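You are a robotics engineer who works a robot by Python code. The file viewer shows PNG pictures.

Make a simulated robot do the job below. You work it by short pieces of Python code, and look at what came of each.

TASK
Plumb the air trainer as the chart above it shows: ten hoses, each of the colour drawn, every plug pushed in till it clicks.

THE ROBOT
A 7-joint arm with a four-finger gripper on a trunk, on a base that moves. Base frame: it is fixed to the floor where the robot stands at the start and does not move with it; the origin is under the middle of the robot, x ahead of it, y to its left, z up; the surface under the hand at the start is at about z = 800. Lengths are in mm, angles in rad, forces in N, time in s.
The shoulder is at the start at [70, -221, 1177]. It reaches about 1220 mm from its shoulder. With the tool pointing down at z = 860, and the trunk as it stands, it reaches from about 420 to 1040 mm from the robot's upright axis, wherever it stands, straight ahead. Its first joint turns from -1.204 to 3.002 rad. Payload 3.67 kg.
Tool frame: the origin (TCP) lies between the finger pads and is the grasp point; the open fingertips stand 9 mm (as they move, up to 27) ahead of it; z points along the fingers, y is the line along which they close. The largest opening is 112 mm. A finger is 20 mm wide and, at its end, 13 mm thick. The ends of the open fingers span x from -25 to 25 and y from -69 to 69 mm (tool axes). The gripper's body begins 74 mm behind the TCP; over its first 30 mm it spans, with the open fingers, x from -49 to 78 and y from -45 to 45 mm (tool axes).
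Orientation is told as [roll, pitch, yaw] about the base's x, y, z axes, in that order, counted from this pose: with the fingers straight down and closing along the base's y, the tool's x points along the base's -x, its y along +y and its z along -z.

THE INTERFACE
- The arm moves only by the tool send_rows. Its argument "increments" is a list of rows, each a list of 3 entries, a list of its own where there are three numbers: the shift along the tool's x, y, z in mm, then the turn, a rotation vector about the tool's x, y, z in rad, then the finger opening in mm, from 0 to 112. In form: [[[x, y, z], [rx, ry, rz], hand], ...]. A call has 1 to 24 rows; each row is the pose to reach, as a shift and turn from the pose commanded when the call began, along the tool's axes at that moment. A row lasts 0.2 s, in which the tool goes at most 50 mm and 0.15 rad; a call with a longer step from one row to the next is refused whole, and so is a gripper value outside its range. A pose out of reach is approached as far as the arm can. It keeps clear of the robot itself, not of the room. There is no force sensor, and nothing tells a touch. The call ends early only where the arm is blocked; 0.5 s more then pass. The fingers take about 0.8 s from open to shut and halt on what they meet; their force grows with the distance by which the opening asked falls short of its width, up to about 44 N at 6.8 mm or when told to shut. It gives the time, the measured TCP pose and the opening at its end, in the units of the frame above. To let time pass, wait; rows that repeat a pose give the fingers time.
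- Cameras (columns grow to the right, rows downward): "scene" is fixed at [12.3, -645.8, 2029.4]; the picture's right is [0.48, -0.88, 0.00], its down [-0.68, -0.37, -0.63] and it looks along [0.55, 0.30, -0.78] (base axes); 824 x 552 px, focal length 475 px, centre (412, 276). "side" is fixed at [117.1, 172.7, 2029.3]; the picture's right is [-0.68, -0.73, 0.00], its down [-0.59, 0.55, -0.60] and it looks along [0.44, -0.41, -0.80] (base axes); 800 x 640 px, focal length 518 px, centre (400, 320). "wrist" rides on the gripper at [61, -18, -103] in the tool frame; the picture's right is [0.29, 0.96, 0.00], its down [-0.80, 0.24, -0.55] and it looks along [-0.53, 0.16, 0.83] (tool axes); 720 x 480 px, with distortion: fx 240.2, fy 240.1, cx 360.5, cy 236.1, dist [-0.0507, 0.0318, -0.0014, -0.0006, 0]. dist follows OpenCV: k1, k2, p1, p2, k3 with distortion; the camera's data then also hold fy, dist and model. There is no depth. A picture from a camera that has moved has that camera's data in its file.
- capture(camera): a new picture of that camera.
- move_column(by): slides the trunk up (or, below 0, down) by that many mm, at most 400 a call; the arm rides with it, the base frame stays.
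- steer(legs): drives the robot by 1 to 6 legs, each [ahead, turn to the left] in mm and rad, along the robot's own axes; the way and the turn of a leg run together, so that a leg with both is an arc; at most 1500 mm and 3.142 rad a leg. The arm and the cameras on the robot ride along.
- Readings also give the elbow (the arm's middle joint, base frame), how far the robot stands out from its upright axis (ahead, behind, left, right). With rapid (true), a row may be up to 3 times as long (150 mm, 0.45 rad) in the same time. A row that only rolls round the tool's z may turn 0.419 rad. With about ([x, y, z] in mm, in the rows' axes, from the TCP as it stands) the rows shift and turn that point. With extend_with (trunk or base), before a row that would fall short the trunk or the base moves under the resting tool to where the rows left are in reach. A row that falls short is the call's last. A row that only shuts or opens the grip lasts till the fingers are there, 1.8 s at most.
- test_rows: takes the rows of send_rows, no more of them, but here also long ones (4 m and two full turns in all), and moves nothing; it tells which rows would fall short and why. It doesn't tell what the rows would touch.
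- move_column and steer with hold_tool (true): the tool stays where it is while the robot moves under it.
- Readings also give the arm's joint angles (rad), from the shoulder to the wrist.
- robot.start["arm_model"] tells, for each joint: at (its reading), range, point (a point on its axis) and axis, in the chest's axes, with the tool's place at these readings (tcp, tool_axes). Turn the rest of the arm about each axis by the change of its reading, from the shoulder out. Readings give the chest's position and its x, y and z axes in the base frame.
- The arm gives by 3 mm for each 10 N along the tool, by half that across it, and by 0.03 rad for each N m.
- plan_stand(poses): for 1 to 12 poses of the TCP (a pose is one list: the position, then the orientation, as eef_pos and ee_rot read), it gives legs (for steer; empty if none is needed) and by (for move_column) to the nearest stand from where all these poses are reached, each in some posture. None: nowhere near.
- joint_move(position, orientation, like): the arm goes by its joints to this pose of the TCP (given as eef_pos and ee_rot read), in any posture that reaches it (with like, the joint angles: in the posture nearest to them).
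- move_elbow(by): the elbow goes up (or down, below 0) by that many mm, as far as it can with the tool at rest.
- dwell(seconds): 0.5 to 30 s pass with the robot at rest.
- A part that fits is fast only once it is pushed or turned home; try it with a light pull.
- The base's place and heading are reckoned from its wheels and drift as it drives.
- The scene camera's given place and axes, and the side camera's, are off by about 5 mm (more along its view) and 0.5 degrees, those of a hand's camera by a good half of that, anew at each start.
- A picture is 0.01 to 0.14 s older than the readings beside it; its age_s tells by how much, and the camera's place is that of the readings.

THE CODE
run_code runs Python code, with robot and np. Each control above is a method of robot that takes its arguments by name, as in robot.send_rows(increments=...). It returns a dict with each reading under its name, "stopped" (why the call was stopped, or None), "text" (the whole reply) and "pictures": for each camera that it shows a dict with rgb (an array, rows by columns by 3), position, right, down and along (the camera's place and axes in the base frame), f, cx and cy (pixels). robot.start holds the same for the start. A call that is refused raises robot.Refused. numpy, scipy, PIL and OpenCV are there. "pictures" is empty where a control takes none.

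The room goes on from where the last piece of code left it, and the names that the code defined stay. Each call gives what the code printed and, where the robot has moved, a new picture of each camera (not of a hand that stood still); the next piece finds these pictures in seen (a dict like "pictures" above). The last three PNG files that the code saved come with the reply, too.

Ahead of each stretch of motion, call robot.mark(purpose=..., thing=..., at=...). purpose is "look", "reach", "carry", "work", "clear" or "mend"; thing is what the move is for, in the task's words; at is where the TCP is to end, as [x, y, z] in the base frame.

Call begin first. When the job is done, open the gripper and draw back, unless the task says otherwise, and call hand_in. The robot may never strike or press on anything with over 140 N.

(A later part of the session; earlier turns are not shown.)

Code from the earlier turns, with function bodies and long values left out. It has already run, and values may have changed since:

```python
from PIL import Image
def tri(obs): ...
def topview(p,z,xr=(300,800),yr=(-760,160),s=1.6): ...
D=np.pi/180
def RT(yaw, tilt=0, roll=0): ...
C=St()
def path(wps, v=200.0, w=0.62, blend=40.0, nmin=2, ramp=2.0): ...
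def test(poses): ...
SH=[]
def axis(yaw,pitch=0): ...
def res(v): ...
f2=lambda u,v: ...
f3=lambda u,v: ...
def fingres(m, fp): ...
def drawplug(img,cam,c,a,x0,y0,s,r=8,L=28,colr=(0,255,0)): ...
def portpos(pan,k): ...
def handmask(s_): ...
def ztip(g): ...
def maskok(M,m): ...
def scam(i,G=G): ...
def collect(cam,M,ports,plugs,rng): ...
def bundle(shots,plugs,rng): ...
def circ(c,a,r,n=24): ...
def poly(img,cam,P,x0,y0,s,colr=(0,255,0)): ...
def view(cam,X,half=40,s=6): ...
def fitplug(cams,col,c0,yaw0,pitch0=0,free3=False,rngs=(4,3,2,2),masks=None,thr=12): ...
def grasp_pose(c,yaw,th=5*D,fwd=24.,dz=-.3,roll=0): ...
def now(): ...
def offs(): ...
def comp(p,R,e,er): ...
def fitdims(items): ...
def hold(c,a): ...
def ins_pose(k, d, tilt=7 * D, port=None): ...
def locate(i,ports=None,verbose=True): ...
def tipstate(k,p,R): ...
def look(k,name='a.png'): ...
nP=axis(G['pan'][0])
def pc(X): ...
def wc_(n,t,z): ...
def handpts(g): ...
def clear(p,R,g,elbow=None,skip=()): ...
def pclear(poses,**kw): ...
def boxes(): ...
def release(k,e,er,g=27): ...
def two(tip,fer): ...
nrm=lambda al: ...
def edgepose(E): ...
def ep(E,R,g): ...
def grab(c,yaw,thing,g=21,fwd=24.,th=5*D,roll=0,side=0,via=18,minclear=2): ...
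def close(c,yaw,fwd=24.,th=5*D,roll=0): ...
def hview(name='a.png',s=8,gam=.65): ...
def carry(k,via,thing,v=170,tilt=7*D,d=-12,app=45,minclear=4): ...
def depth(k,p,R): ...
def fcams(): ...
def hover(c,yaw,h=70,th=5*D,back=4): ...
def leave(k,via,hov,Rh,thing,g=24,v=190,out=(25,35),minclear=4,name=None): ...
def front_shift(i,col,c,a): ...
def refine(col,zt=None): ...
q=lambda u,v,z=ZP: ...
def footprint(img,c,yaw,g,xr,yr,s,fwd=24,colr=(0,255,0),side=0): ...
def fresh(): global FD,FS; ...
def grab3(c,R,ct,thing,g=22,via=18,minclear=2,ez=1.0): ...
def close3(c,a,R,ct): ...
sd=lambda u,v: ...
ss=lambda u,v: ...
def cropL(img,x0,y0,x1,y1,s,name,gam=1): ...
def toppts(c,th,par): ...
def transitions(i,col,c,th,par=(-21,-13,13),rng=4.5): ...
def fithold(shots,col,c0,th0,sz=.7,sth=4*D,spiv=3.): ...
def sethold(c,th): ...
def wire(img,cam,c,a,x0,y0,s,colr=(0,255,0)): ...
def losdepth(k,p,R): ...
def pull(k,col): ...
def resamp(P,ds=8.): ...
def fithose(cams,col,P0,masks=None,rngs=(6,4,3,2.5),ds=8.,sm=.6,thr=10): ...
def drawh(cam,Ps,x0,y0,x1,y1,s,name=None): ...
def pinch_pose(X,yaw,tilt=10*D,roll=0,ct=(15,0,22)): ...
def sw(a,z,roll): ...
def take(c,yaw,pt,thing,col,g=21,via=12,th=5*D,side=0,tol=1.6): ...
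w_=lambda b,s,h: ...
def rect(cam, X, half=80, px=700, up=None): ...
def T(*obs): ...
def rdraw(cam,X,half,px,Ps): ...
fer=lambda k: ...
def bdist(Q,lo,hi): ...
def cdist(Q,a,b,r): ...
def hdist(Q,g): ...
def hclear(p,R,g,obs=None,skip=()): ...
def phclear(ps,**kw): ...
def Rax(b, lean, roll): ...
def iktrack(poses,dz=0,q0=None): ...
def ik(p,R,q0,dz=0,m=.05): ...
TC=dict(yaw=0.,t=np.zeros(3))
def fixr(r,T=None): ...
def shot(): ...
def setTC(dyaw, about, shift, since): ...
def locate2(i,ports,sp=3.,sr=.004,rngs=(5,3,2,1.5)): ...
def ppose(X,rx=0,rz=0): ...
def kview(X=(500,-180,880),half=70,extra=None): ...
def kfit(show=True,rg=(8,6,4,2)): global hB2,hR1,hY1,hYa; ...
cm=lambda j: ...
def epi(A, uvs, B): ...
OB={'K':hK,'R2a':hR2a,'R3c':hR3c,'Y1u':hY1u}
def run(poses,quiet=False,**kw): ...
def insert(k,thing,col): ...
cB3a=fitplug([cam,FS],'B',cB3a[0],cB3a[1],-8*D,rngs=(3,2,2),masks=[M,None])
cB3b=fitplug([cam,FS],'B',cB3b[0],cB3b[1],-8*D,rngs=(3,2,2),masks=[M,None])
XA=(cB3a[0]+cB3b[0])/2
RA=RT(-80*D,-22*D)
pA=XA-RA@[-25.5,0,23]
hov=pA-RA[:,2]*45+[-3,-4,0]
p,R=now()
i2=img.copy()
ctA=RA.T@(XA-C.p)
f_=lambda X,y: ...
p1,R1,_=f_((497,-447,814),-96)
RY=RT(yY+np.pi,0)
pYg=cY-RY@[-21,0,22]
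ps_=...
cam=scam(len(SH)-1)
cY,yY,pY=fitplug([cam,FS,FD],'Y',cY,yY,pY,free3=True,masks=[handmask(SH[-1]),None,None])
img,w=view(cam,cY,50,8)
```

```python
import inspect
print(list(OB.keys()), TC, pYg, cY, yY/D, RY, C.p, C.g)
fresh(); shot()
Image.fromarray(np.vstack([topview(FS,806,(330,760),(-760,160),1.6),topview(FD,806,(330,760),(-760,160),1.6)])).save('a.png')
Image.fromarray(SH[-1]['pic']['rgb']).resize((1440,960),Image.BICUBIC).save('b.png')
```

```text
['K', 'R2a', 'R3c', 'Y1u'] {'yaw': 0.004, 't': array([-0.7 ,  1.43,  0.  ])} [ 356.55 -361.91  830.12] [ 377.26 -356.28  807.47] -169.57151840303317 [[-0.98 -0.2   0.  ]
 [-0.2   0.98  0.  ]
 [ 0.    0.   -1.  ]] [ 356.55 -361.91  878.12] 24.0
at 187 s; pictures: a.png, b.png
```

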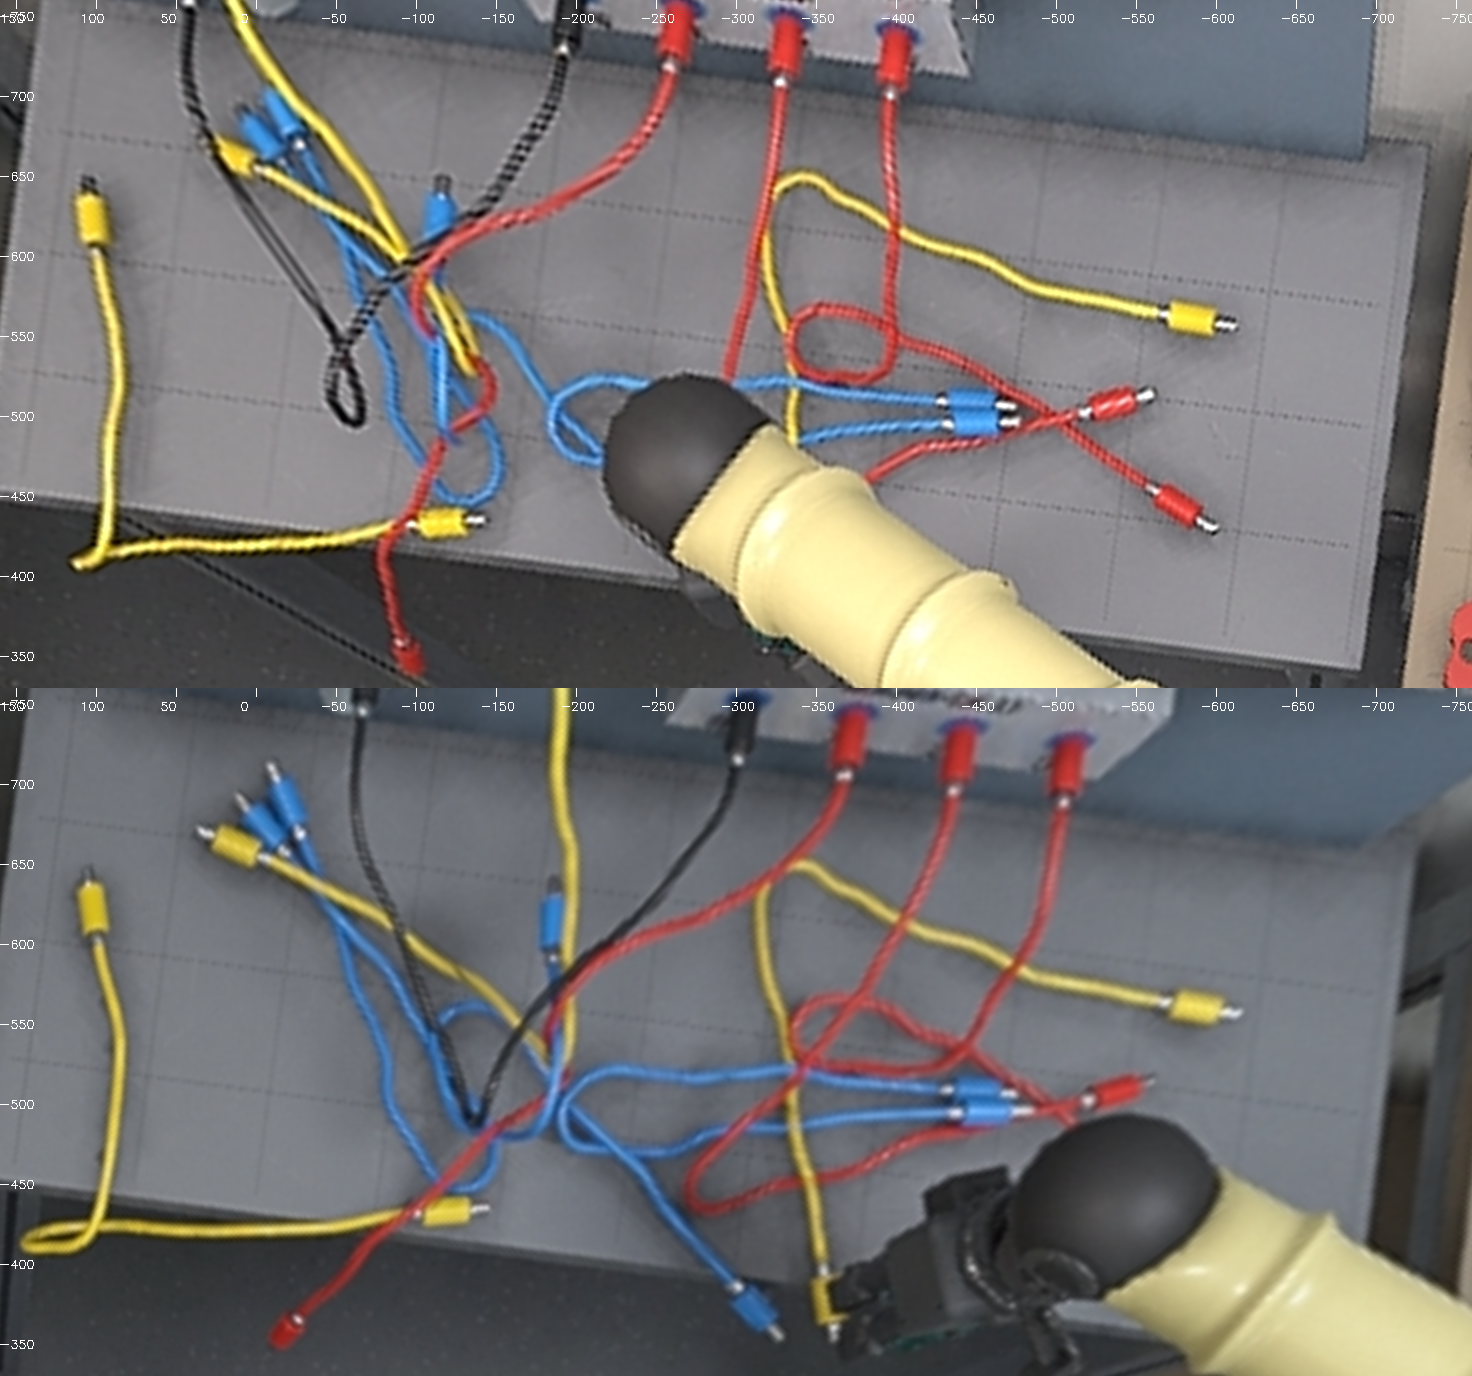

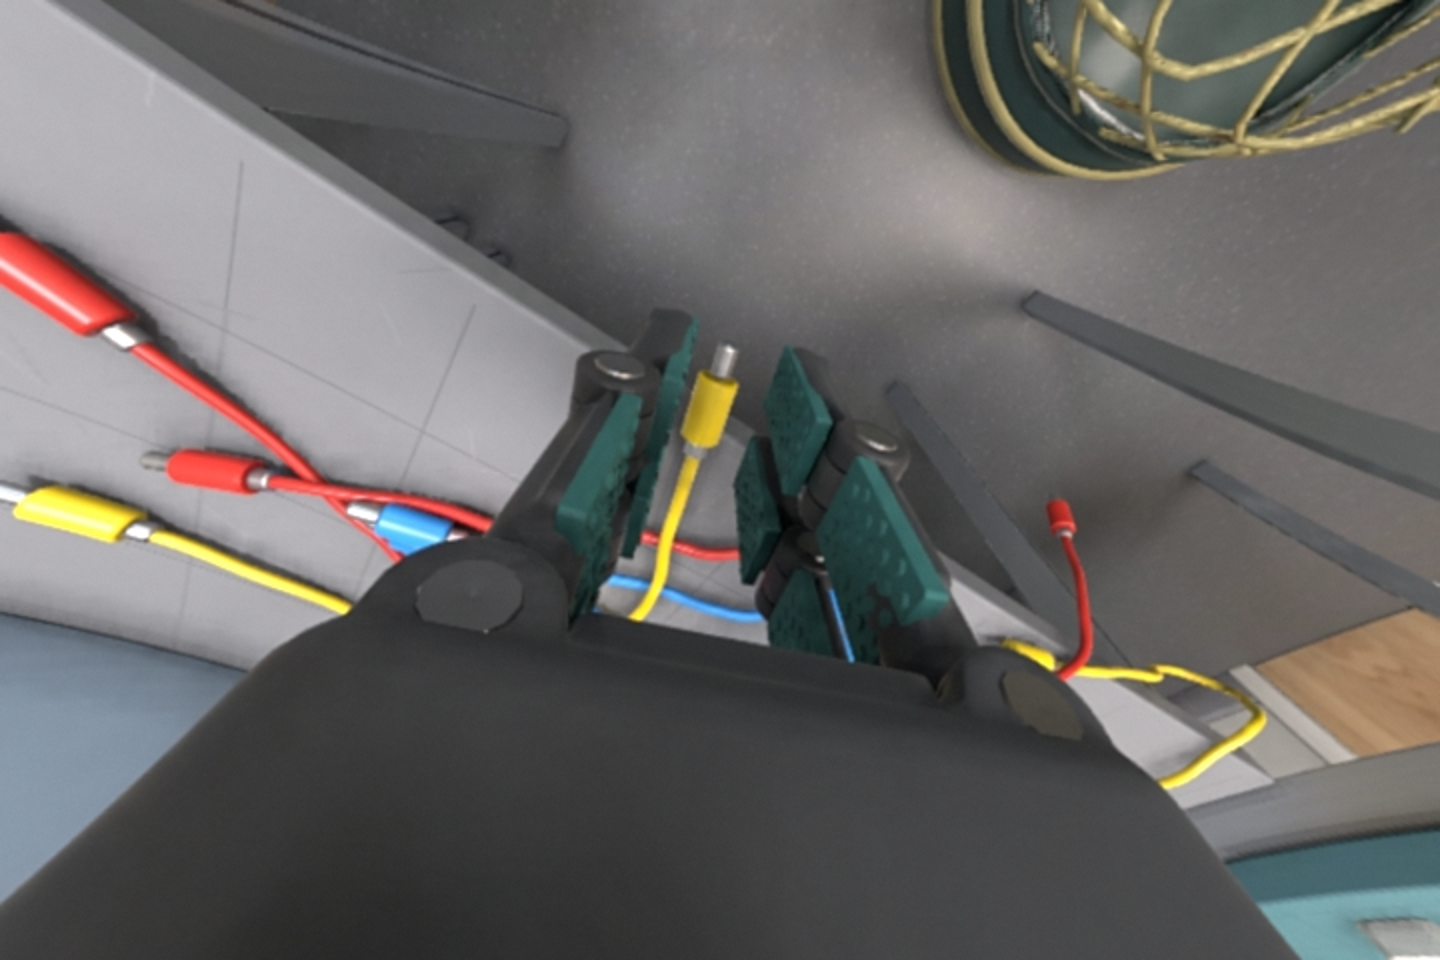

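```python
cam=scam(len(SH)-1)
c,y,pt=fitplug([cam,FD],'Y',cY,yY,0,masks=[handmask(SH[-1]),None])
print(now()[0],offs())
cT=np.array([492,-355,816.])
for yaw in (11,0,-10):
    R=RT(yaw*D,0); p=cT-R@np.array([-21,0,22.]); print(yaw,p,hclear(p,R,16),hclear(p,R,24),hclear(p+[-20,0,40],R,24))
Image.fromarray(np.hstack([rdraw(cm,np.array([490,-350,830.]),130,760,[OB['R2a'],OB['R3c']]) for cm in (FD,FS)])).save('a.png')
```

```text
plug [ 377.33 -356.26  807.47] yaw -169.7 pitch 0.0 n [17, 20] rms 0.44
[ 357.43 -362.3   877.89] (array([ 0.88, -0.4 , -0.23]), array([0., 0., 0.]))
11 [ 471.39 -359.01  838.  ] (1.0, 'knuckle', 'R2a') (-0.8, 'knuckle', 'R2a') (17.2, 'tip', 'R2a')
0 [ 471. -355.  838.] (-3.1, 'prox', 'R2a') (-3.1, 'prox', 'R2a') (14.0, 'tip', 'R2a')
-10 [ 471.32 -351.35  838.  ] (-5.5, 'prox', 'R2a') (-5.5, 'prox', 'R2a') (12.4, 'tip', 'R2a')
at 187 s; pictures: a.png
```

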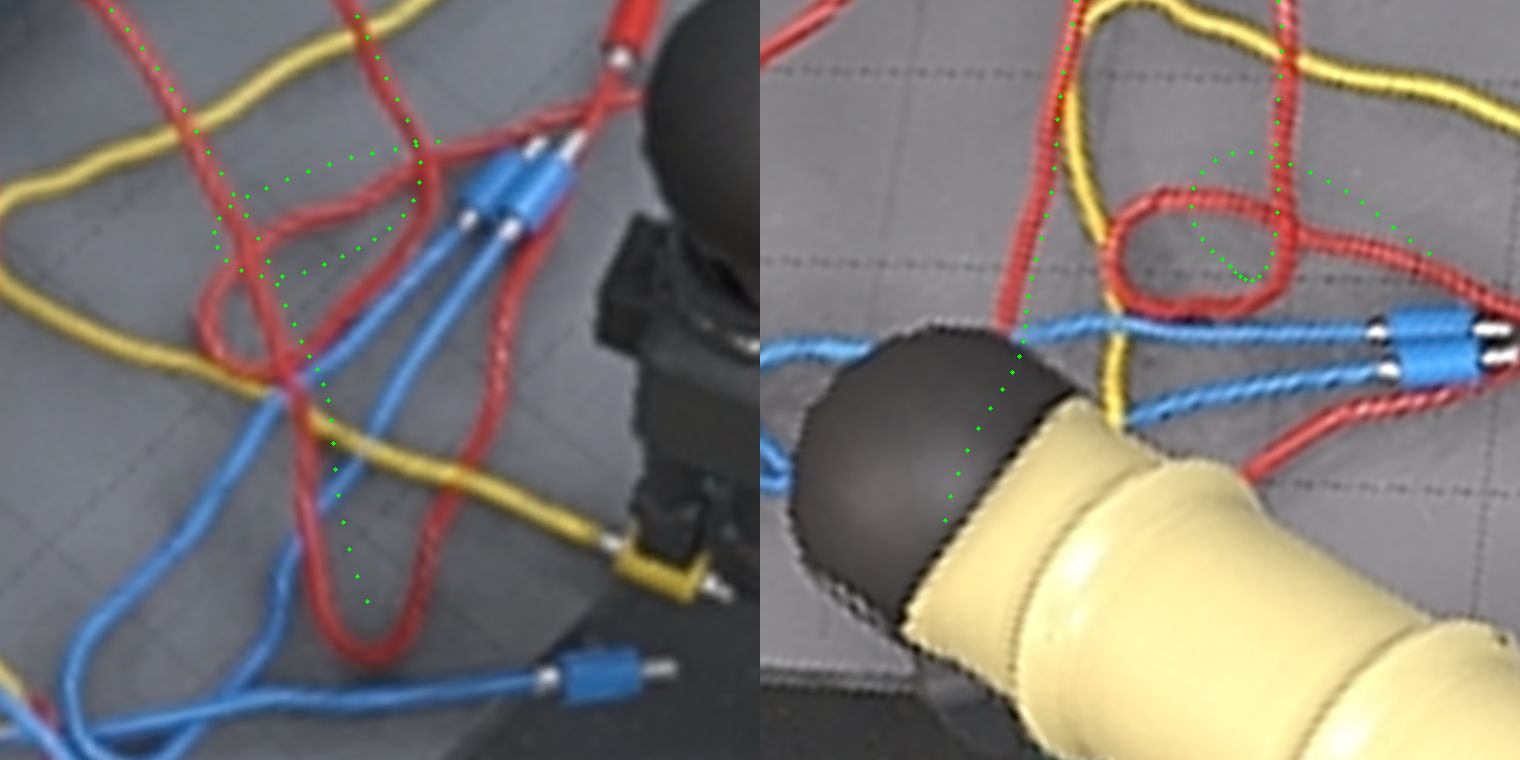

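```python
X0=np.array([490,-350,830.])
_,fD,_=rect(FD,X0,130,760); _,fS,_=rect(FS,X0,130,760)
def epi(camA,uvA,camB,polyB):
    # best match of a pixel of A on a polyline of B
    best=None
    P=np.array(polyB,float); s=np.linspace(0,len(P)-1,200); Q=np.stack([np.interp(s,np.arange(len(P)),P[:,k]) for k in(0,1)],1)
    out=[]
    for q in Q:
        X,r=tri([(camA,uvA),(camB,q)]); out.append((r[0],X))
    r,X=min(out,key=lambda a:a[0]); return X,r
g=lambda f,L:[np.array(f(*u)).ravel() for u in L]
R2S=g(fS,[(1078-760,0),(1055-760,120),(1030-760,220),(1005-760,325)])
for u in [(130,30),(185,115),(240,230),(270,320),(290,385)]:
    print('R2',epi(FD,np.array(fD(*u)).ravel(),FS,R2S))
R3S=g(fS,[(1285-760,0),(1283-760,100),(1285-760,200),(1288-760,255),(1270-760,290),(1230-760,305),(1170-760,308),(1125-760,285),(1112-760,245),(1135-760,205),(1180-760,197),(1240-760,205),(1300-760,232),(1400-760,255),(1500-760,305)])
for u in [(345,10),(385,80),(425,150),(430,210),(390,270),(330,335),(280,370),(230,365),(207,320),(235,260),(300,222),(370,195),(450,150),(540,115)]:
    print('R3',u,epi(FD,np.array(fD(*u)).ravel(),FS,R3S))
```

```text
R2 (array([ 587.63, -356.95,  942.52]), np.float64(7.594548729236765))
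R2 (array([ 567.65, -350.14,  928.44]), np.float64(0.025239076731100433))
R2 (array([ 535.59, -335.53,  906.28]), np.float64(0.017340946371840752))
R2 (array([ 514.99, -322.97,  885.58]), np.float64(0.008046236767892212))
R2 (array([ 500.56, -313.77,  869.74]), np.float64(0.08911000346250804))
R3 (345, 10) (array([ 553.21, -419.36,  917.57]), np.float64(0.20258426470991864))
R3 (385, 80) (array([ 533.39, -415.13,  896.83]), np.float64(0.3627693879371599))
R3 (425, 150) (array([ 528.79, -432.74,  833.31]), np.float64(0.008937065920509947))
R3 (430, 210) (array([ 485.24, -371.62,  918.37]), np.float64(0.03381583066813277))
R3 (390, 270) (array([ 499.89, -369.97,  867.06]), np.float64(0.13445441429707894))
R3 (330, 335) (array([ 518.18, -358.92,  820.37]), np.float64(1.0097828341150568))
R3 (280, 370) (array([ 544.49, -364.47,  756.91]), np.float64(0.025618265300587792))
R3 (230, 365) (array([ 576.98, -375.46,  709.58]), np.float64(0.011286070730249507))
R3 (207, 320) (array([ 587.7 , -376.79,  731.42]), np.float64(0.0022567930291491622))
R3 (235, 260) (array([ 581.76, -388.53,  765.08]), np.float64(0.30562261947630215))
R3 (300, 222) (array([ 529.8 , -360.34,  882.73]), np.float64(0.007952926369641145))
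R3 (370, 195) (array([ 503.88, -364.23,  920.03]), np.float64(0.07468016553794196))
R3 (450, 150) (array([ 504.25, -411.51,  884.44]), np.float64(0.08865596661819707))
R3 (540, 115) (array([ 468.27, -408.62,  943.58]), np.float64(0.014191957483467953))
at 187 s; pictures: none, as the robot has not moved
```

```python
P2=np.array([fer('M2'),fer('M2')-nP*30,(567.6,-350,928.4),(535.6,-335.5,906),(515,-323,885.6),(500.5,-313.8,869.7),(475,-293,838),(452,-276,815)])
P2=fithose([FD,FS],'R',P2,rngs=(6,4,3,2.5))
P3=np.array([fer('M3'),fer('M3')-nP*30,(553,-419,917.6),(533,-415,897),(513,-410,870),(505,-392,848),(512,-362,828),(522,-343,815),(545,-335,808),(565,-352,805),(565,-380,805),(552,-405,805),(540,-440,805)])
P3=fithose([FD,FS],'R',P3,rngs=(8,6,4,3,2.5))
OB['R2a']=P2;OB['R3c']=P3
print(np.round(P2[::2]),np.round(P3[::2]))
Image.fromarray(np.hstack([rdraw(cm,np.array([490,-350,830.]),130,760,[OB['R2a'],OB['R3c']]) for cm in (FD,FS)])).save('a.png')
for yaw in (20,11,0,-10):
    R=RT(yaw*D,0); p=cT-R@np.array([-21,0,22.]); print(yaw,p,hclear(p,R,16),hclear(p,R,24),hclear(p+[-20,0,40],R,24))
```

```text
hose R N 32 seen [32, 22] len 243
hose R N 49 seen [49, 49] len 373
[[ 627. -365.  947.]
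 [ 612. -362.  945.]
 [ 599. -360.  941.]
 [ 586. -356.  935.]
 [ 573. -351.  928.]
 [ 560. -346.  920.]
 [ 547. -340.  912.]
 [ 535. -335.  904.]
 [ 524. -329.  895.]
 [ 513. -322.  885.]
 [ 503. -315.  875.]
 [ 493. -309.  864.]
 [ 485. -301.  853.]
 [ 478. -292.  841.]
 [ 471. -284.  829.]
 [ 462. -276.  817.]] [[ 619. -424.  948.]
 [ 605. -423.  946.]
 [ 591. -423.  941.]
 [ 577. -423.  936.]
 [ 564. -423.  928.]
 [ 552. -420.  918.]
 [ 542. -417.  906.]
 [ 531. -413.  894.]
 [ 521. -412.  881.]
 [ 512. -409.  869.]
 [ 507. -402.  857.]
 [ 508. -392.  846.]
 [ 512. -380.  836.]
 [ 516. -366.  827.]
 [ 521. -353.  818.]
 [ 529. -341.  811.]
 [ 541. -334.  809.]
 [ 553. -337.  812.]
 [ 561. -348.  815.]
 [ 561. -364.  818.]
 [ 558. -379.  819.]
 [ 551. -393.  818.]
 [ 544. -407.  815.]
 [ 539. -422.  812.]
 [ 534. -438.  809.]]
20 [ 472.27 -362.18  838.  ] (4.0, 'knuckle', 'R3c') (1.9, 'knuckle', 'R3c') (25.3, 'tip', 'R3c')
11 [ 471.39 -359.01  838.  ] (6.3, 'knuckle', 'R3c') (3.1, 'knuckle', 'R3c') (26.8, 'tip', 'R2a')
0 [ 471. -355.  838.] (3.7, 'prox', 'R2a') (3.7, 'prox', 'R2a') (23.7, 'tip', 'R2a')
-10 [ 471.32 -351.35  838.  ] (-0.2, 'prox', 'R2a') (-0.2, 'prox', 'R2a') (21.2, 'knuckle', 'R2a')
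at 187 s; pictures: a.png
```

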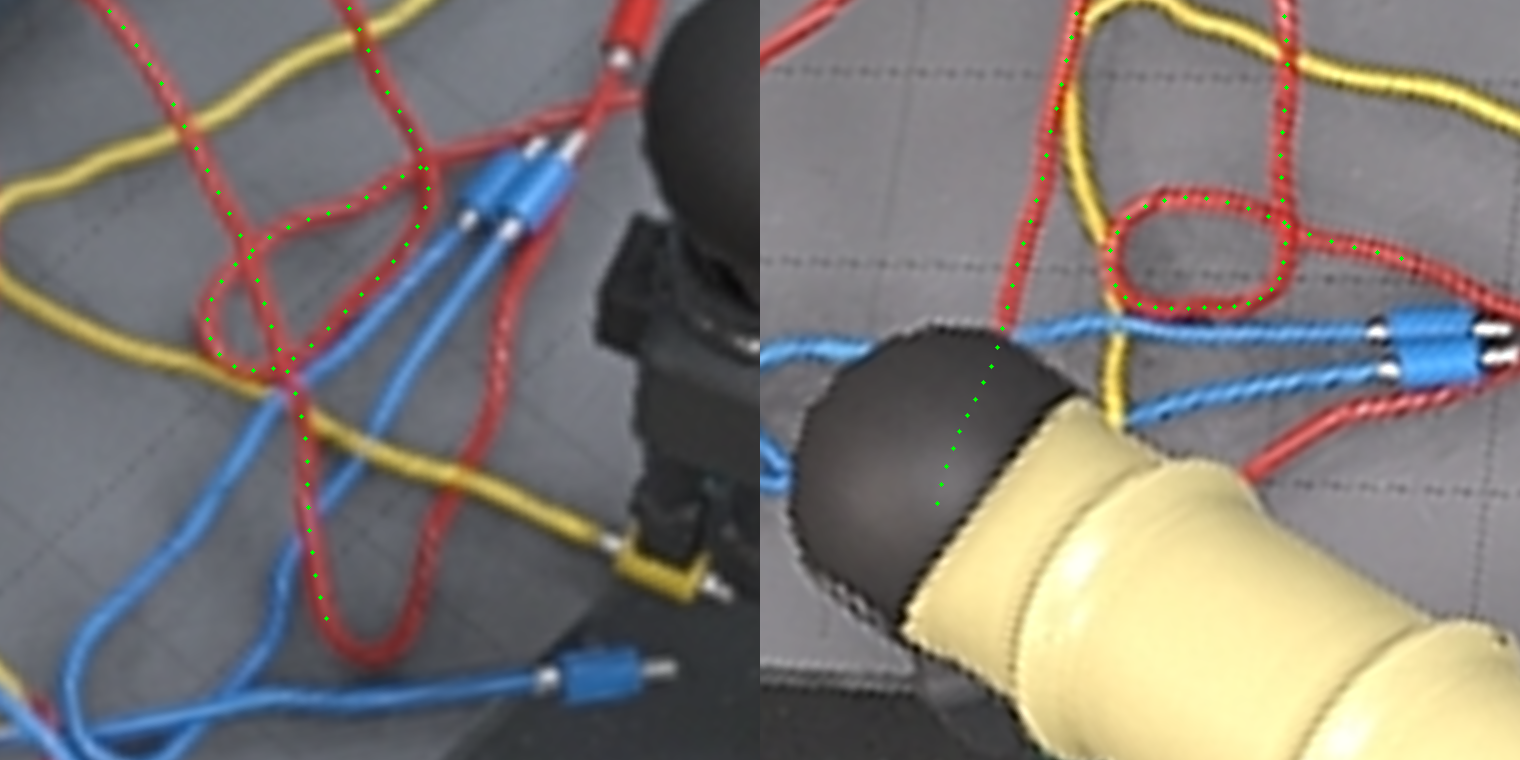

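```python
import time
ct=(-21,0,22)
gp,d=grab3(c,RY,ct,'yellow hose plug',g=22,via=14)
```

```text
clearance (218.6, 'bulge', 'plugM3', 1) lowest tip 802.4708833656141
off target [ 0.57  0.69 -1.5 ]
at 188 s; pictures: scene, wrist, side
```

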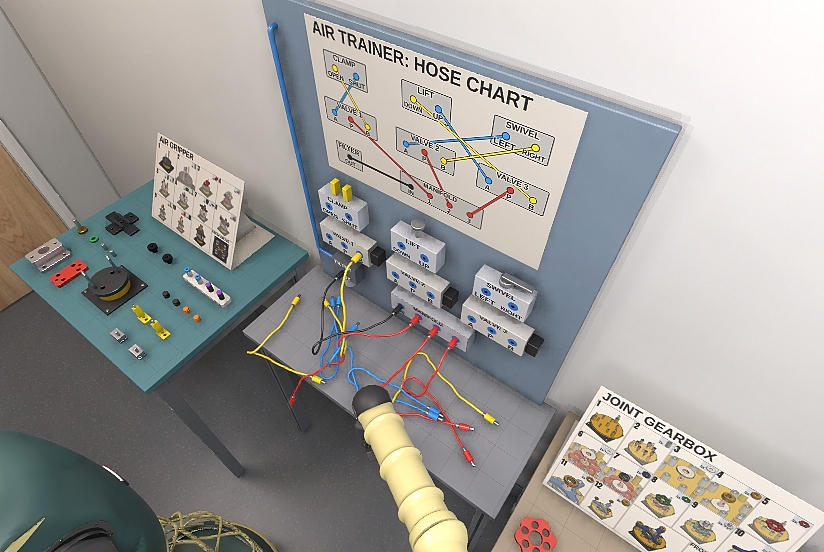

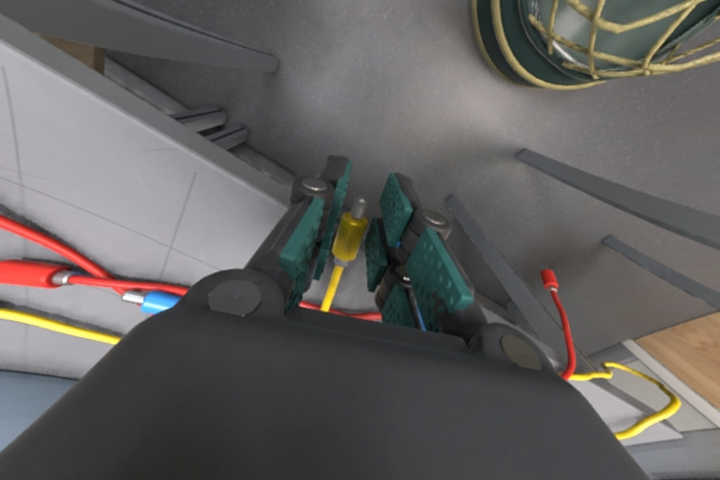

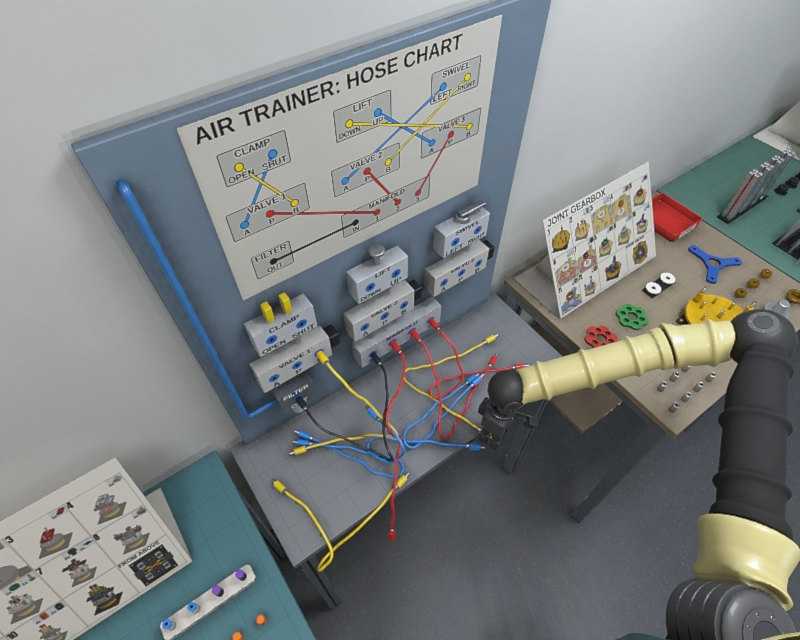

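```python
close3(c,axis(y),RY,ct); print(C.last['gripper'] if 'gripper' in C.last else [ (k,v) for k,v in C.last.items() if 'open' in k or 'grip' in k])
Rm=RT(11*D,0); ctv=np.array(ct,float)
w1=np.array([392,-355,826.]); w2=np.array([455,-352,826.])
ps=path([(w1-Rm@ctv,Rm,6),(w2-Rm@ctv,Rm,6)],v=80,blend=12); print(pclear(ps),phclear(ps,obs={k:OB[k] for k in('R2a','R3c')}))
robot.mark(purpose='carry',thing='yellow hose plug',at=(cT-Rm@ctv).tolist())
run(ps); shot(); fresh()
Image.fromarray(np.vstack([topview(FS,806,(330,760),(-760,160),1.6),topview(FD,806,(330,760),(-760,160),1.6)])).save('a.png')
```

```text
t 188.9 pos [ 355.35 -359.75  830.3 ] err [-0.39  1.13  0.33] rot err deg [ 0.15 -0.04  0.21] gap 16.3 stopped None q [1.915, 1.227, 0.901, 2.185, -1.684, -1.22, 0.738] elbow [  59. -702. 1220.]
off target [-0.59  0.1   0.87]
held [-21.4    0.    23.02] -179.5900391569023
[]
(141.1, 'bulge', 'plugM2', 6) (36.7, 'knuckle', 'R2a', 6)
t 190.7 pos [ 434.94 -357.03  846.5 ] err [ 0.55 -1.02 -1.5 ] rot err deg [ 0.01 -0.06  0.  ] gap 16.3 stopped None q [1.897, 1.105, 0.949, 2.009, -1.578, -1.211, 0.665] elbow [ 112. -673. 1238.]
at 191 s; pictures: scene, wrist, side, a.png
```

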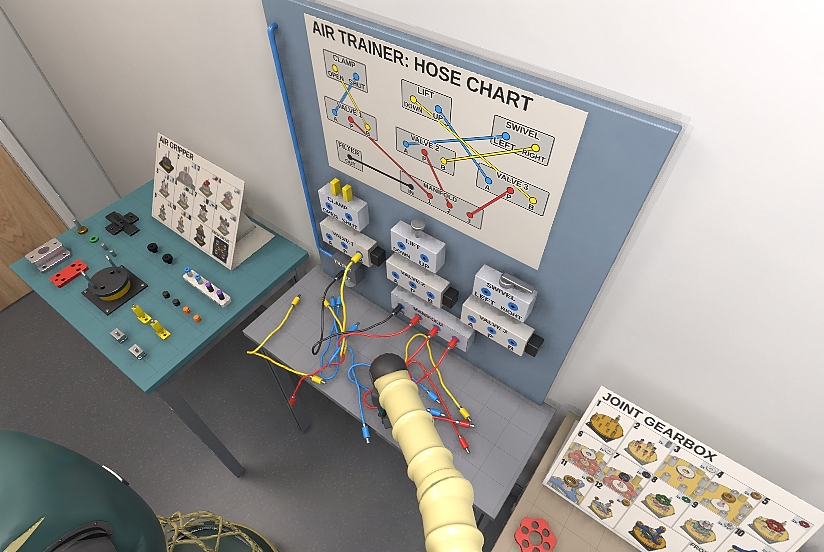

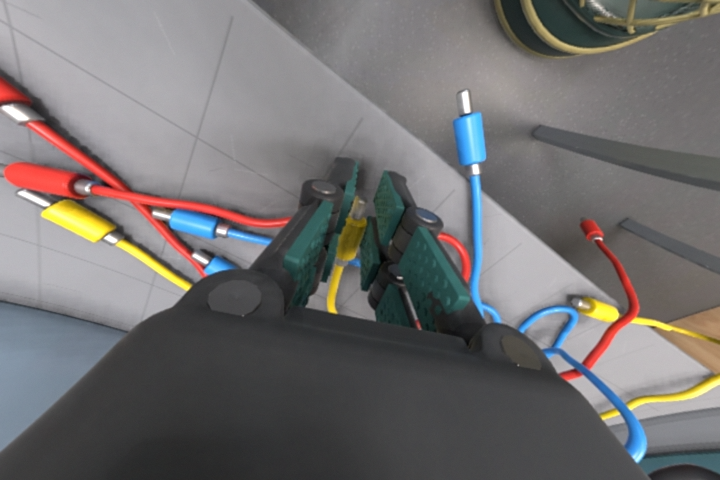

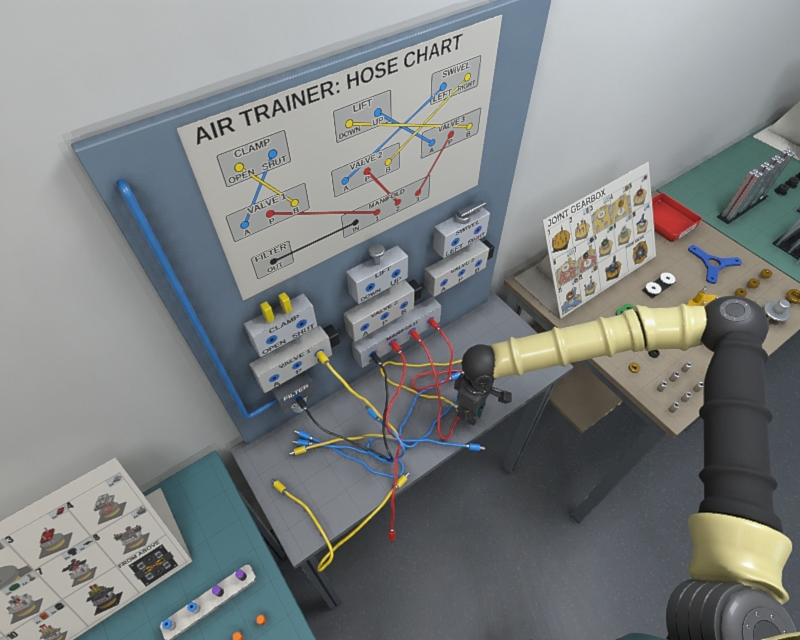

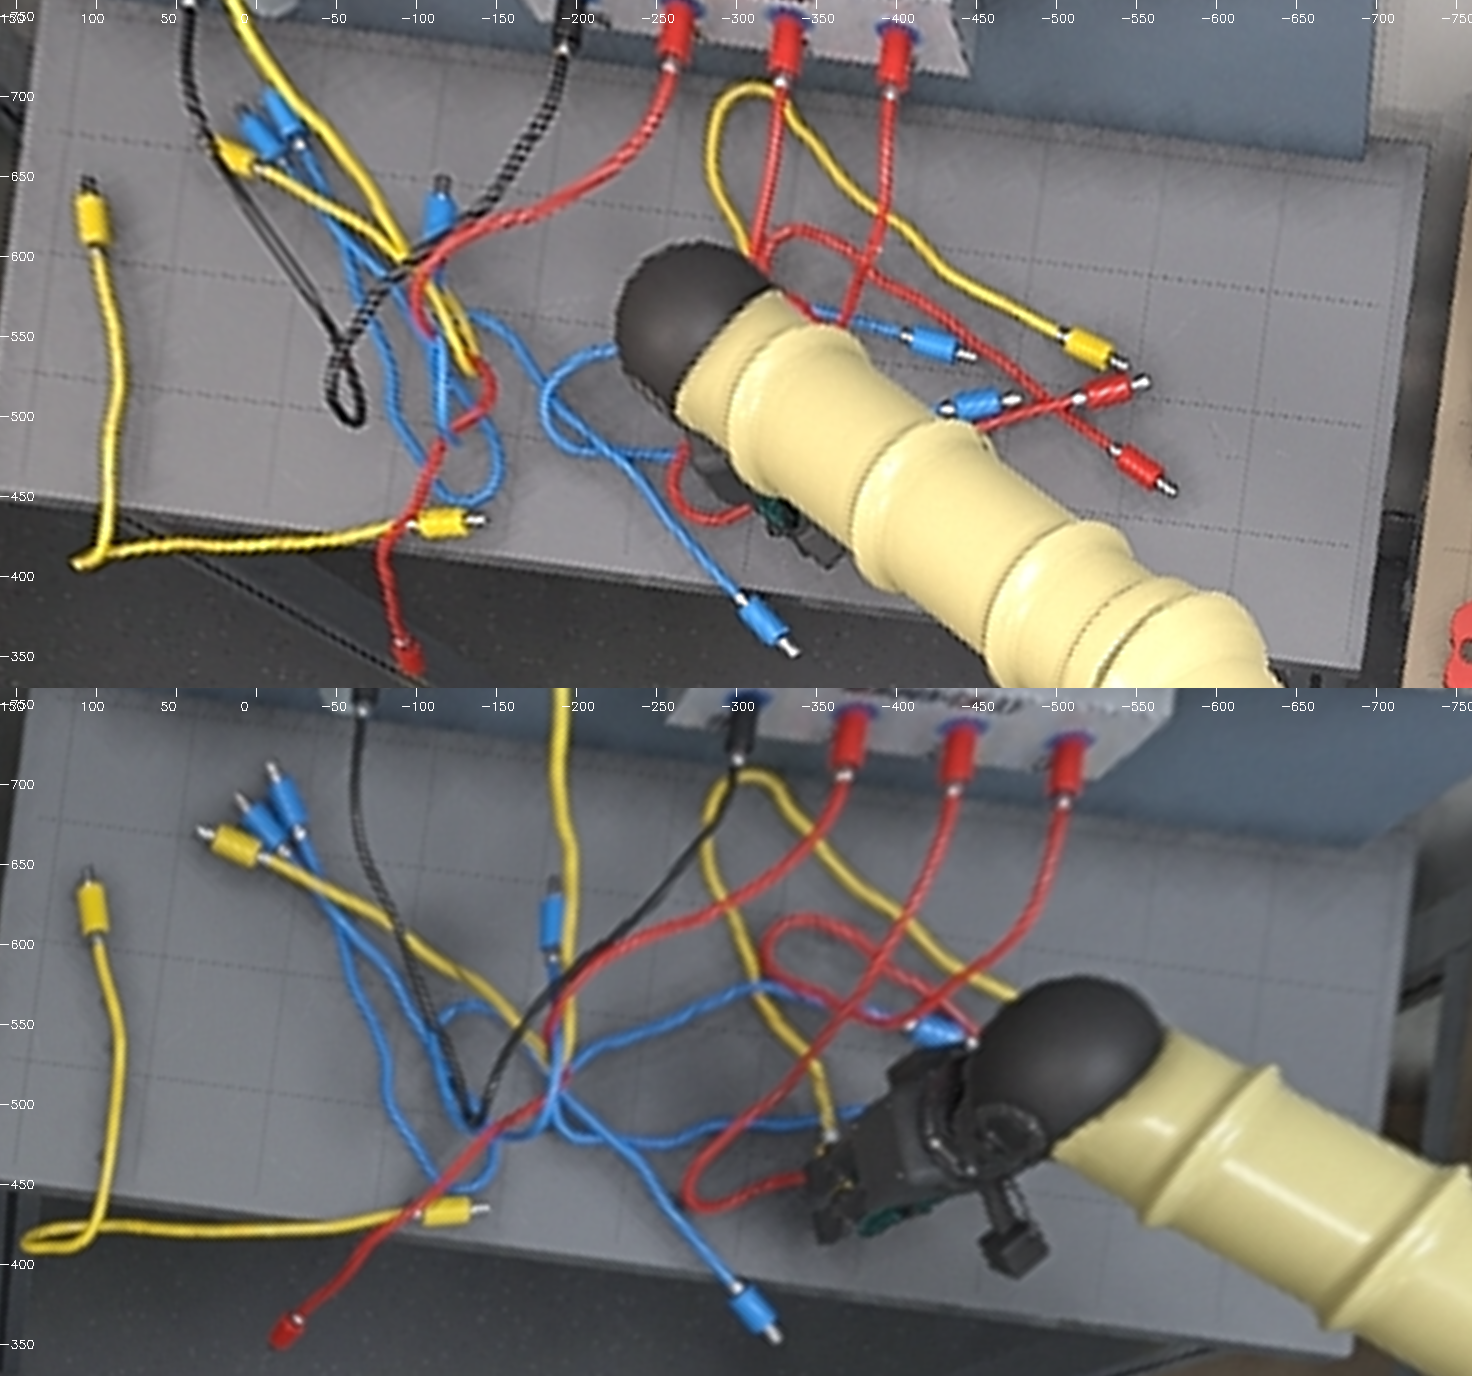

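```python
cT=np.array([497,-362,816.5]); Rm=RT(15*D,0)
ps=path([(cT+[-12,1,8]-Rm@ctv,Rm,6),(cT-Rm@ctv,Rm,6)],v=70,blend=10); print(pclear(ps),phclear([(p,R,24) for p,R,g in ps],obs={k:OB[k] for k in('R2a',)}))
run(ps); shot(); fresh()
Image.fromarray(np.vstack([topview(FS,806,(330,760),(-760,160),1.6),topview(FD,806,(330,760),(-760,160),1.6)])).save('a.png')
Image.fromarray(topview(scam(len(SH)-1),806,(380,640),(-640,-200),3)).save('b.png')
```

```text
(98.1, 'bulge', 'plugM2', 4) (11.4, 'prox', 'R2a', 4)
t 192.0 pos [ 476.78 -366.87  837.4 ] err [ 0.06  0.57 -1.1 ] rot err deg [ 0.09 -0.1   0.01] gap 16.3 stopped None q [1.868, 1.052, 0.956, 1.897, -1.543, -1.189, 0.529] elbow [ 136. -659. 1233.]
at 192 s; pictures: scene, wrist, side, a.png, b.png
```

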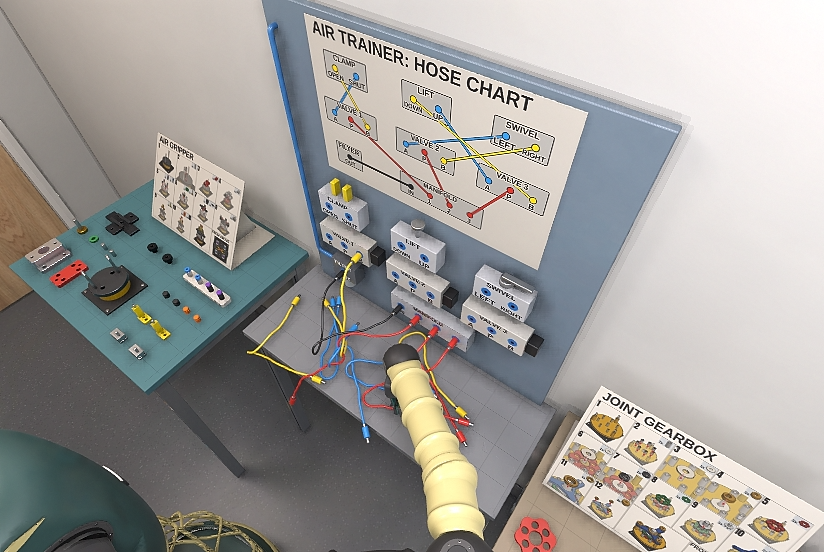

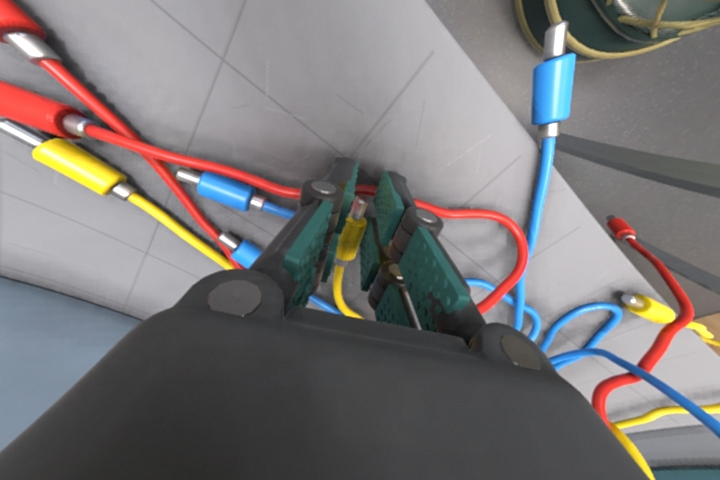

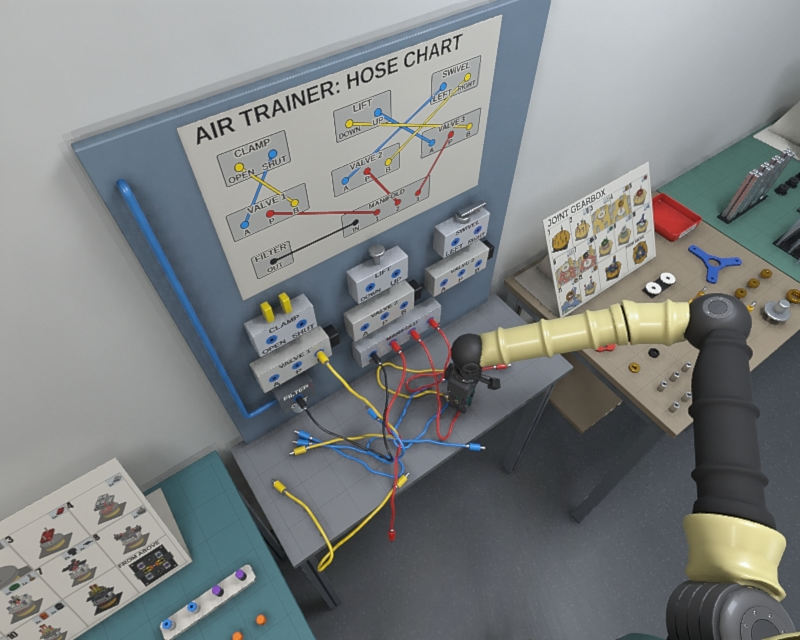

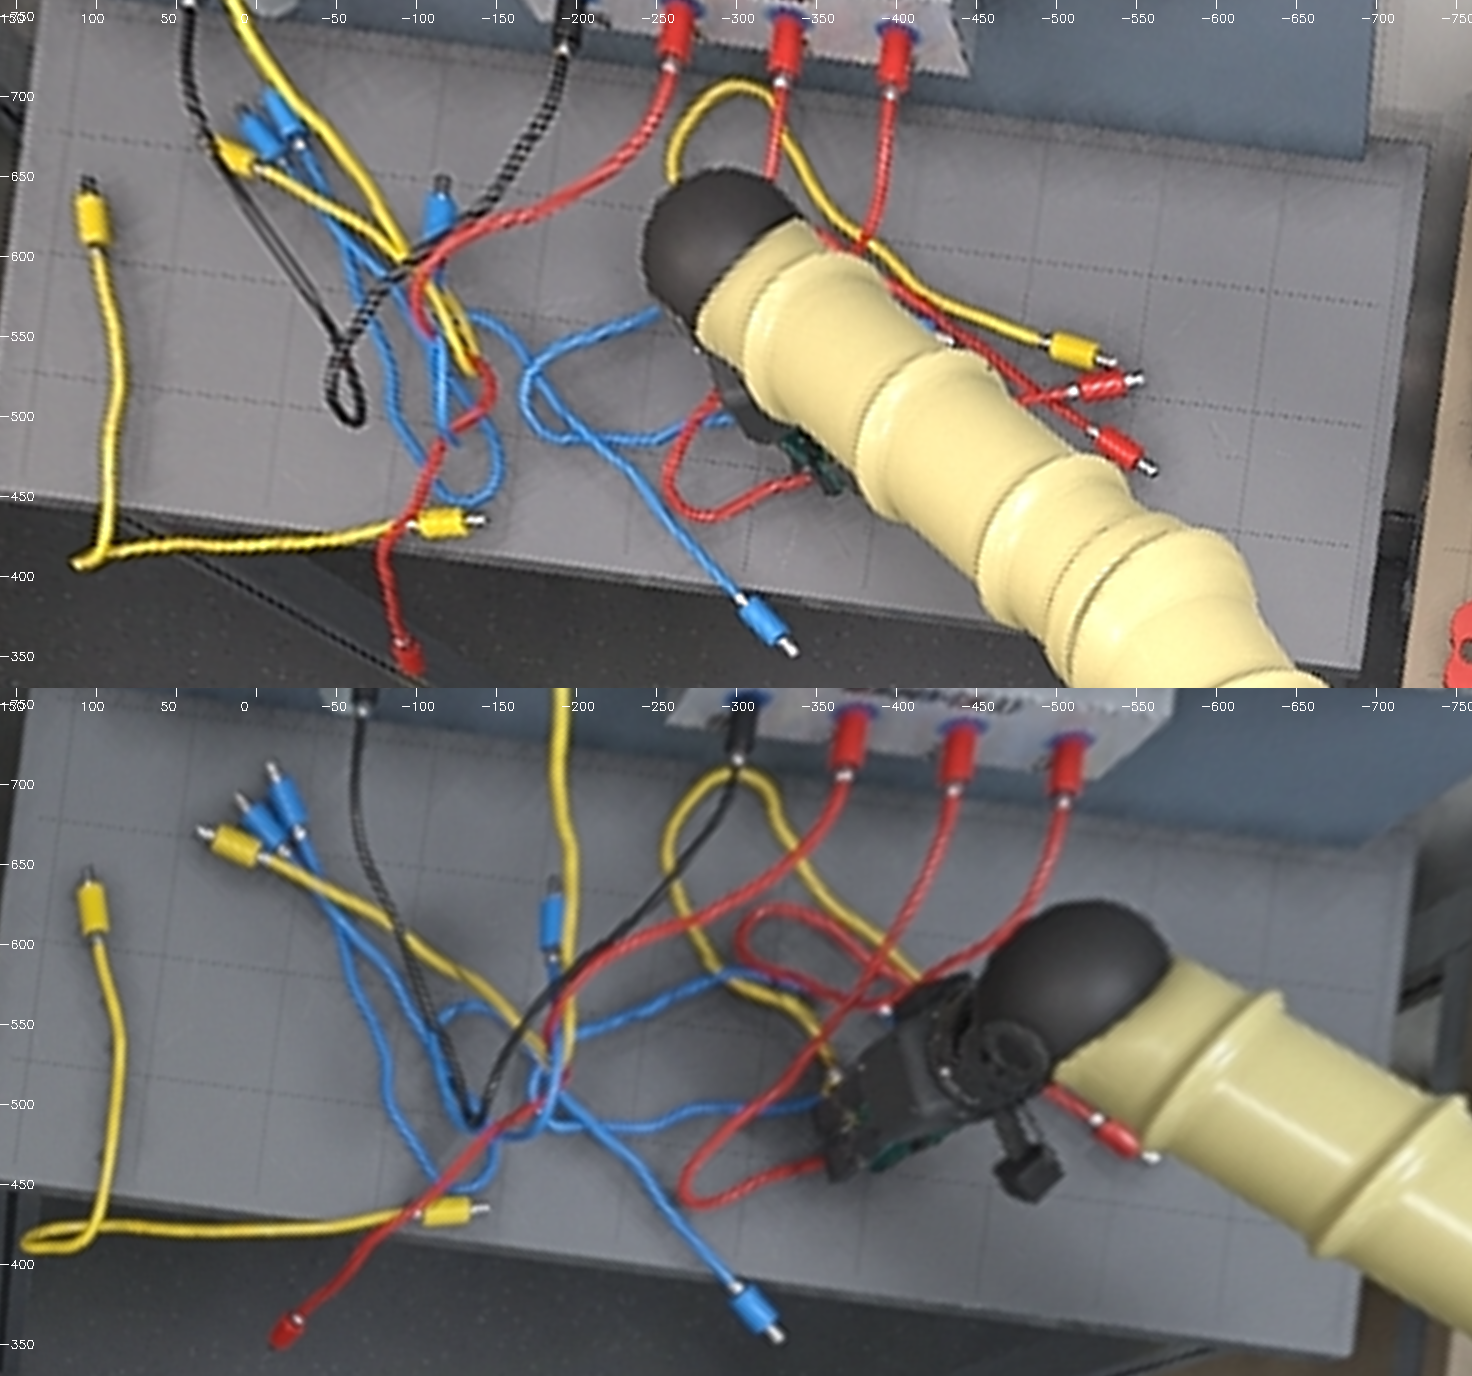

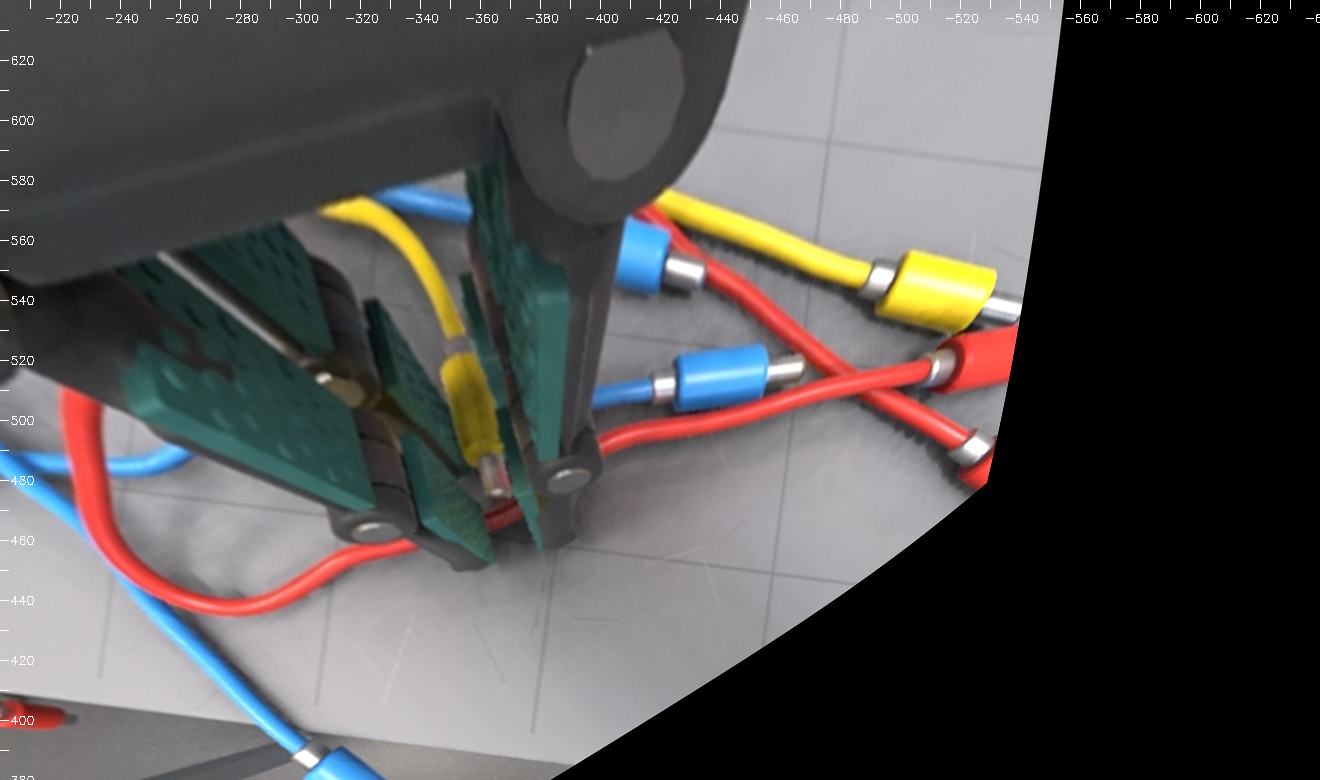

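```python
cT=np.array([507,-365,816.]); p0=cT-Rm@ctv
robot.mark(purpose='clear',thing='yellow hose plug',at=(p0+[-10,0,45]).tolist())
Xn=np.array([516,-505,810.]); yn=-80*D
pp,Rp_=pinch_pose(Xn,yn,-8*D,0,(-15,0,23))
run([(p0,Rm,6),(p0,Rm,18),(p0,Rm,24)],quiet=True)
ps=path([(p0+[-12,-6,42],Rm,24),(np.array([478,-440,895.]),RT(-40*D,0),20),(pp+[0,0,48],Rp_,14)],v=170); print(pclear(ps),phclear(ps,obs={k:OB[k] for k in('R2a',)}))
robot.mark(purpose='reach',thing='red hose',at=pp.tolist())
run(ps); shot(); fresh()
Image.fromarray(np.vstack([topview(FS,806,(330,760),(-760,160),1.6),topview(FD,806,(330,760),(-760,160),1.6)])).save('a.png')
Image.fromarray(topview(scam(len(SH)-1),809,(420,620),(-620,-340),5)).save('b.png')
```

```text
(70.6, 'ball', 'valve', 16) (13.2, 'prox', 'R2a', 0)
t 196.9 pos [ 516.18 -492.91  883.3 ] err [2.2  0.61 0.44] rot err deg [-0.03  0.28  0.17] gap 14.3 stopped None q [1.93, 1.155, 0.958, 1.658, -1.306, -1.25, 1.789] elbow [  90. -685. 1235.]
at 197 s; pictures: scene, wrist, side, a.png, b.png
```

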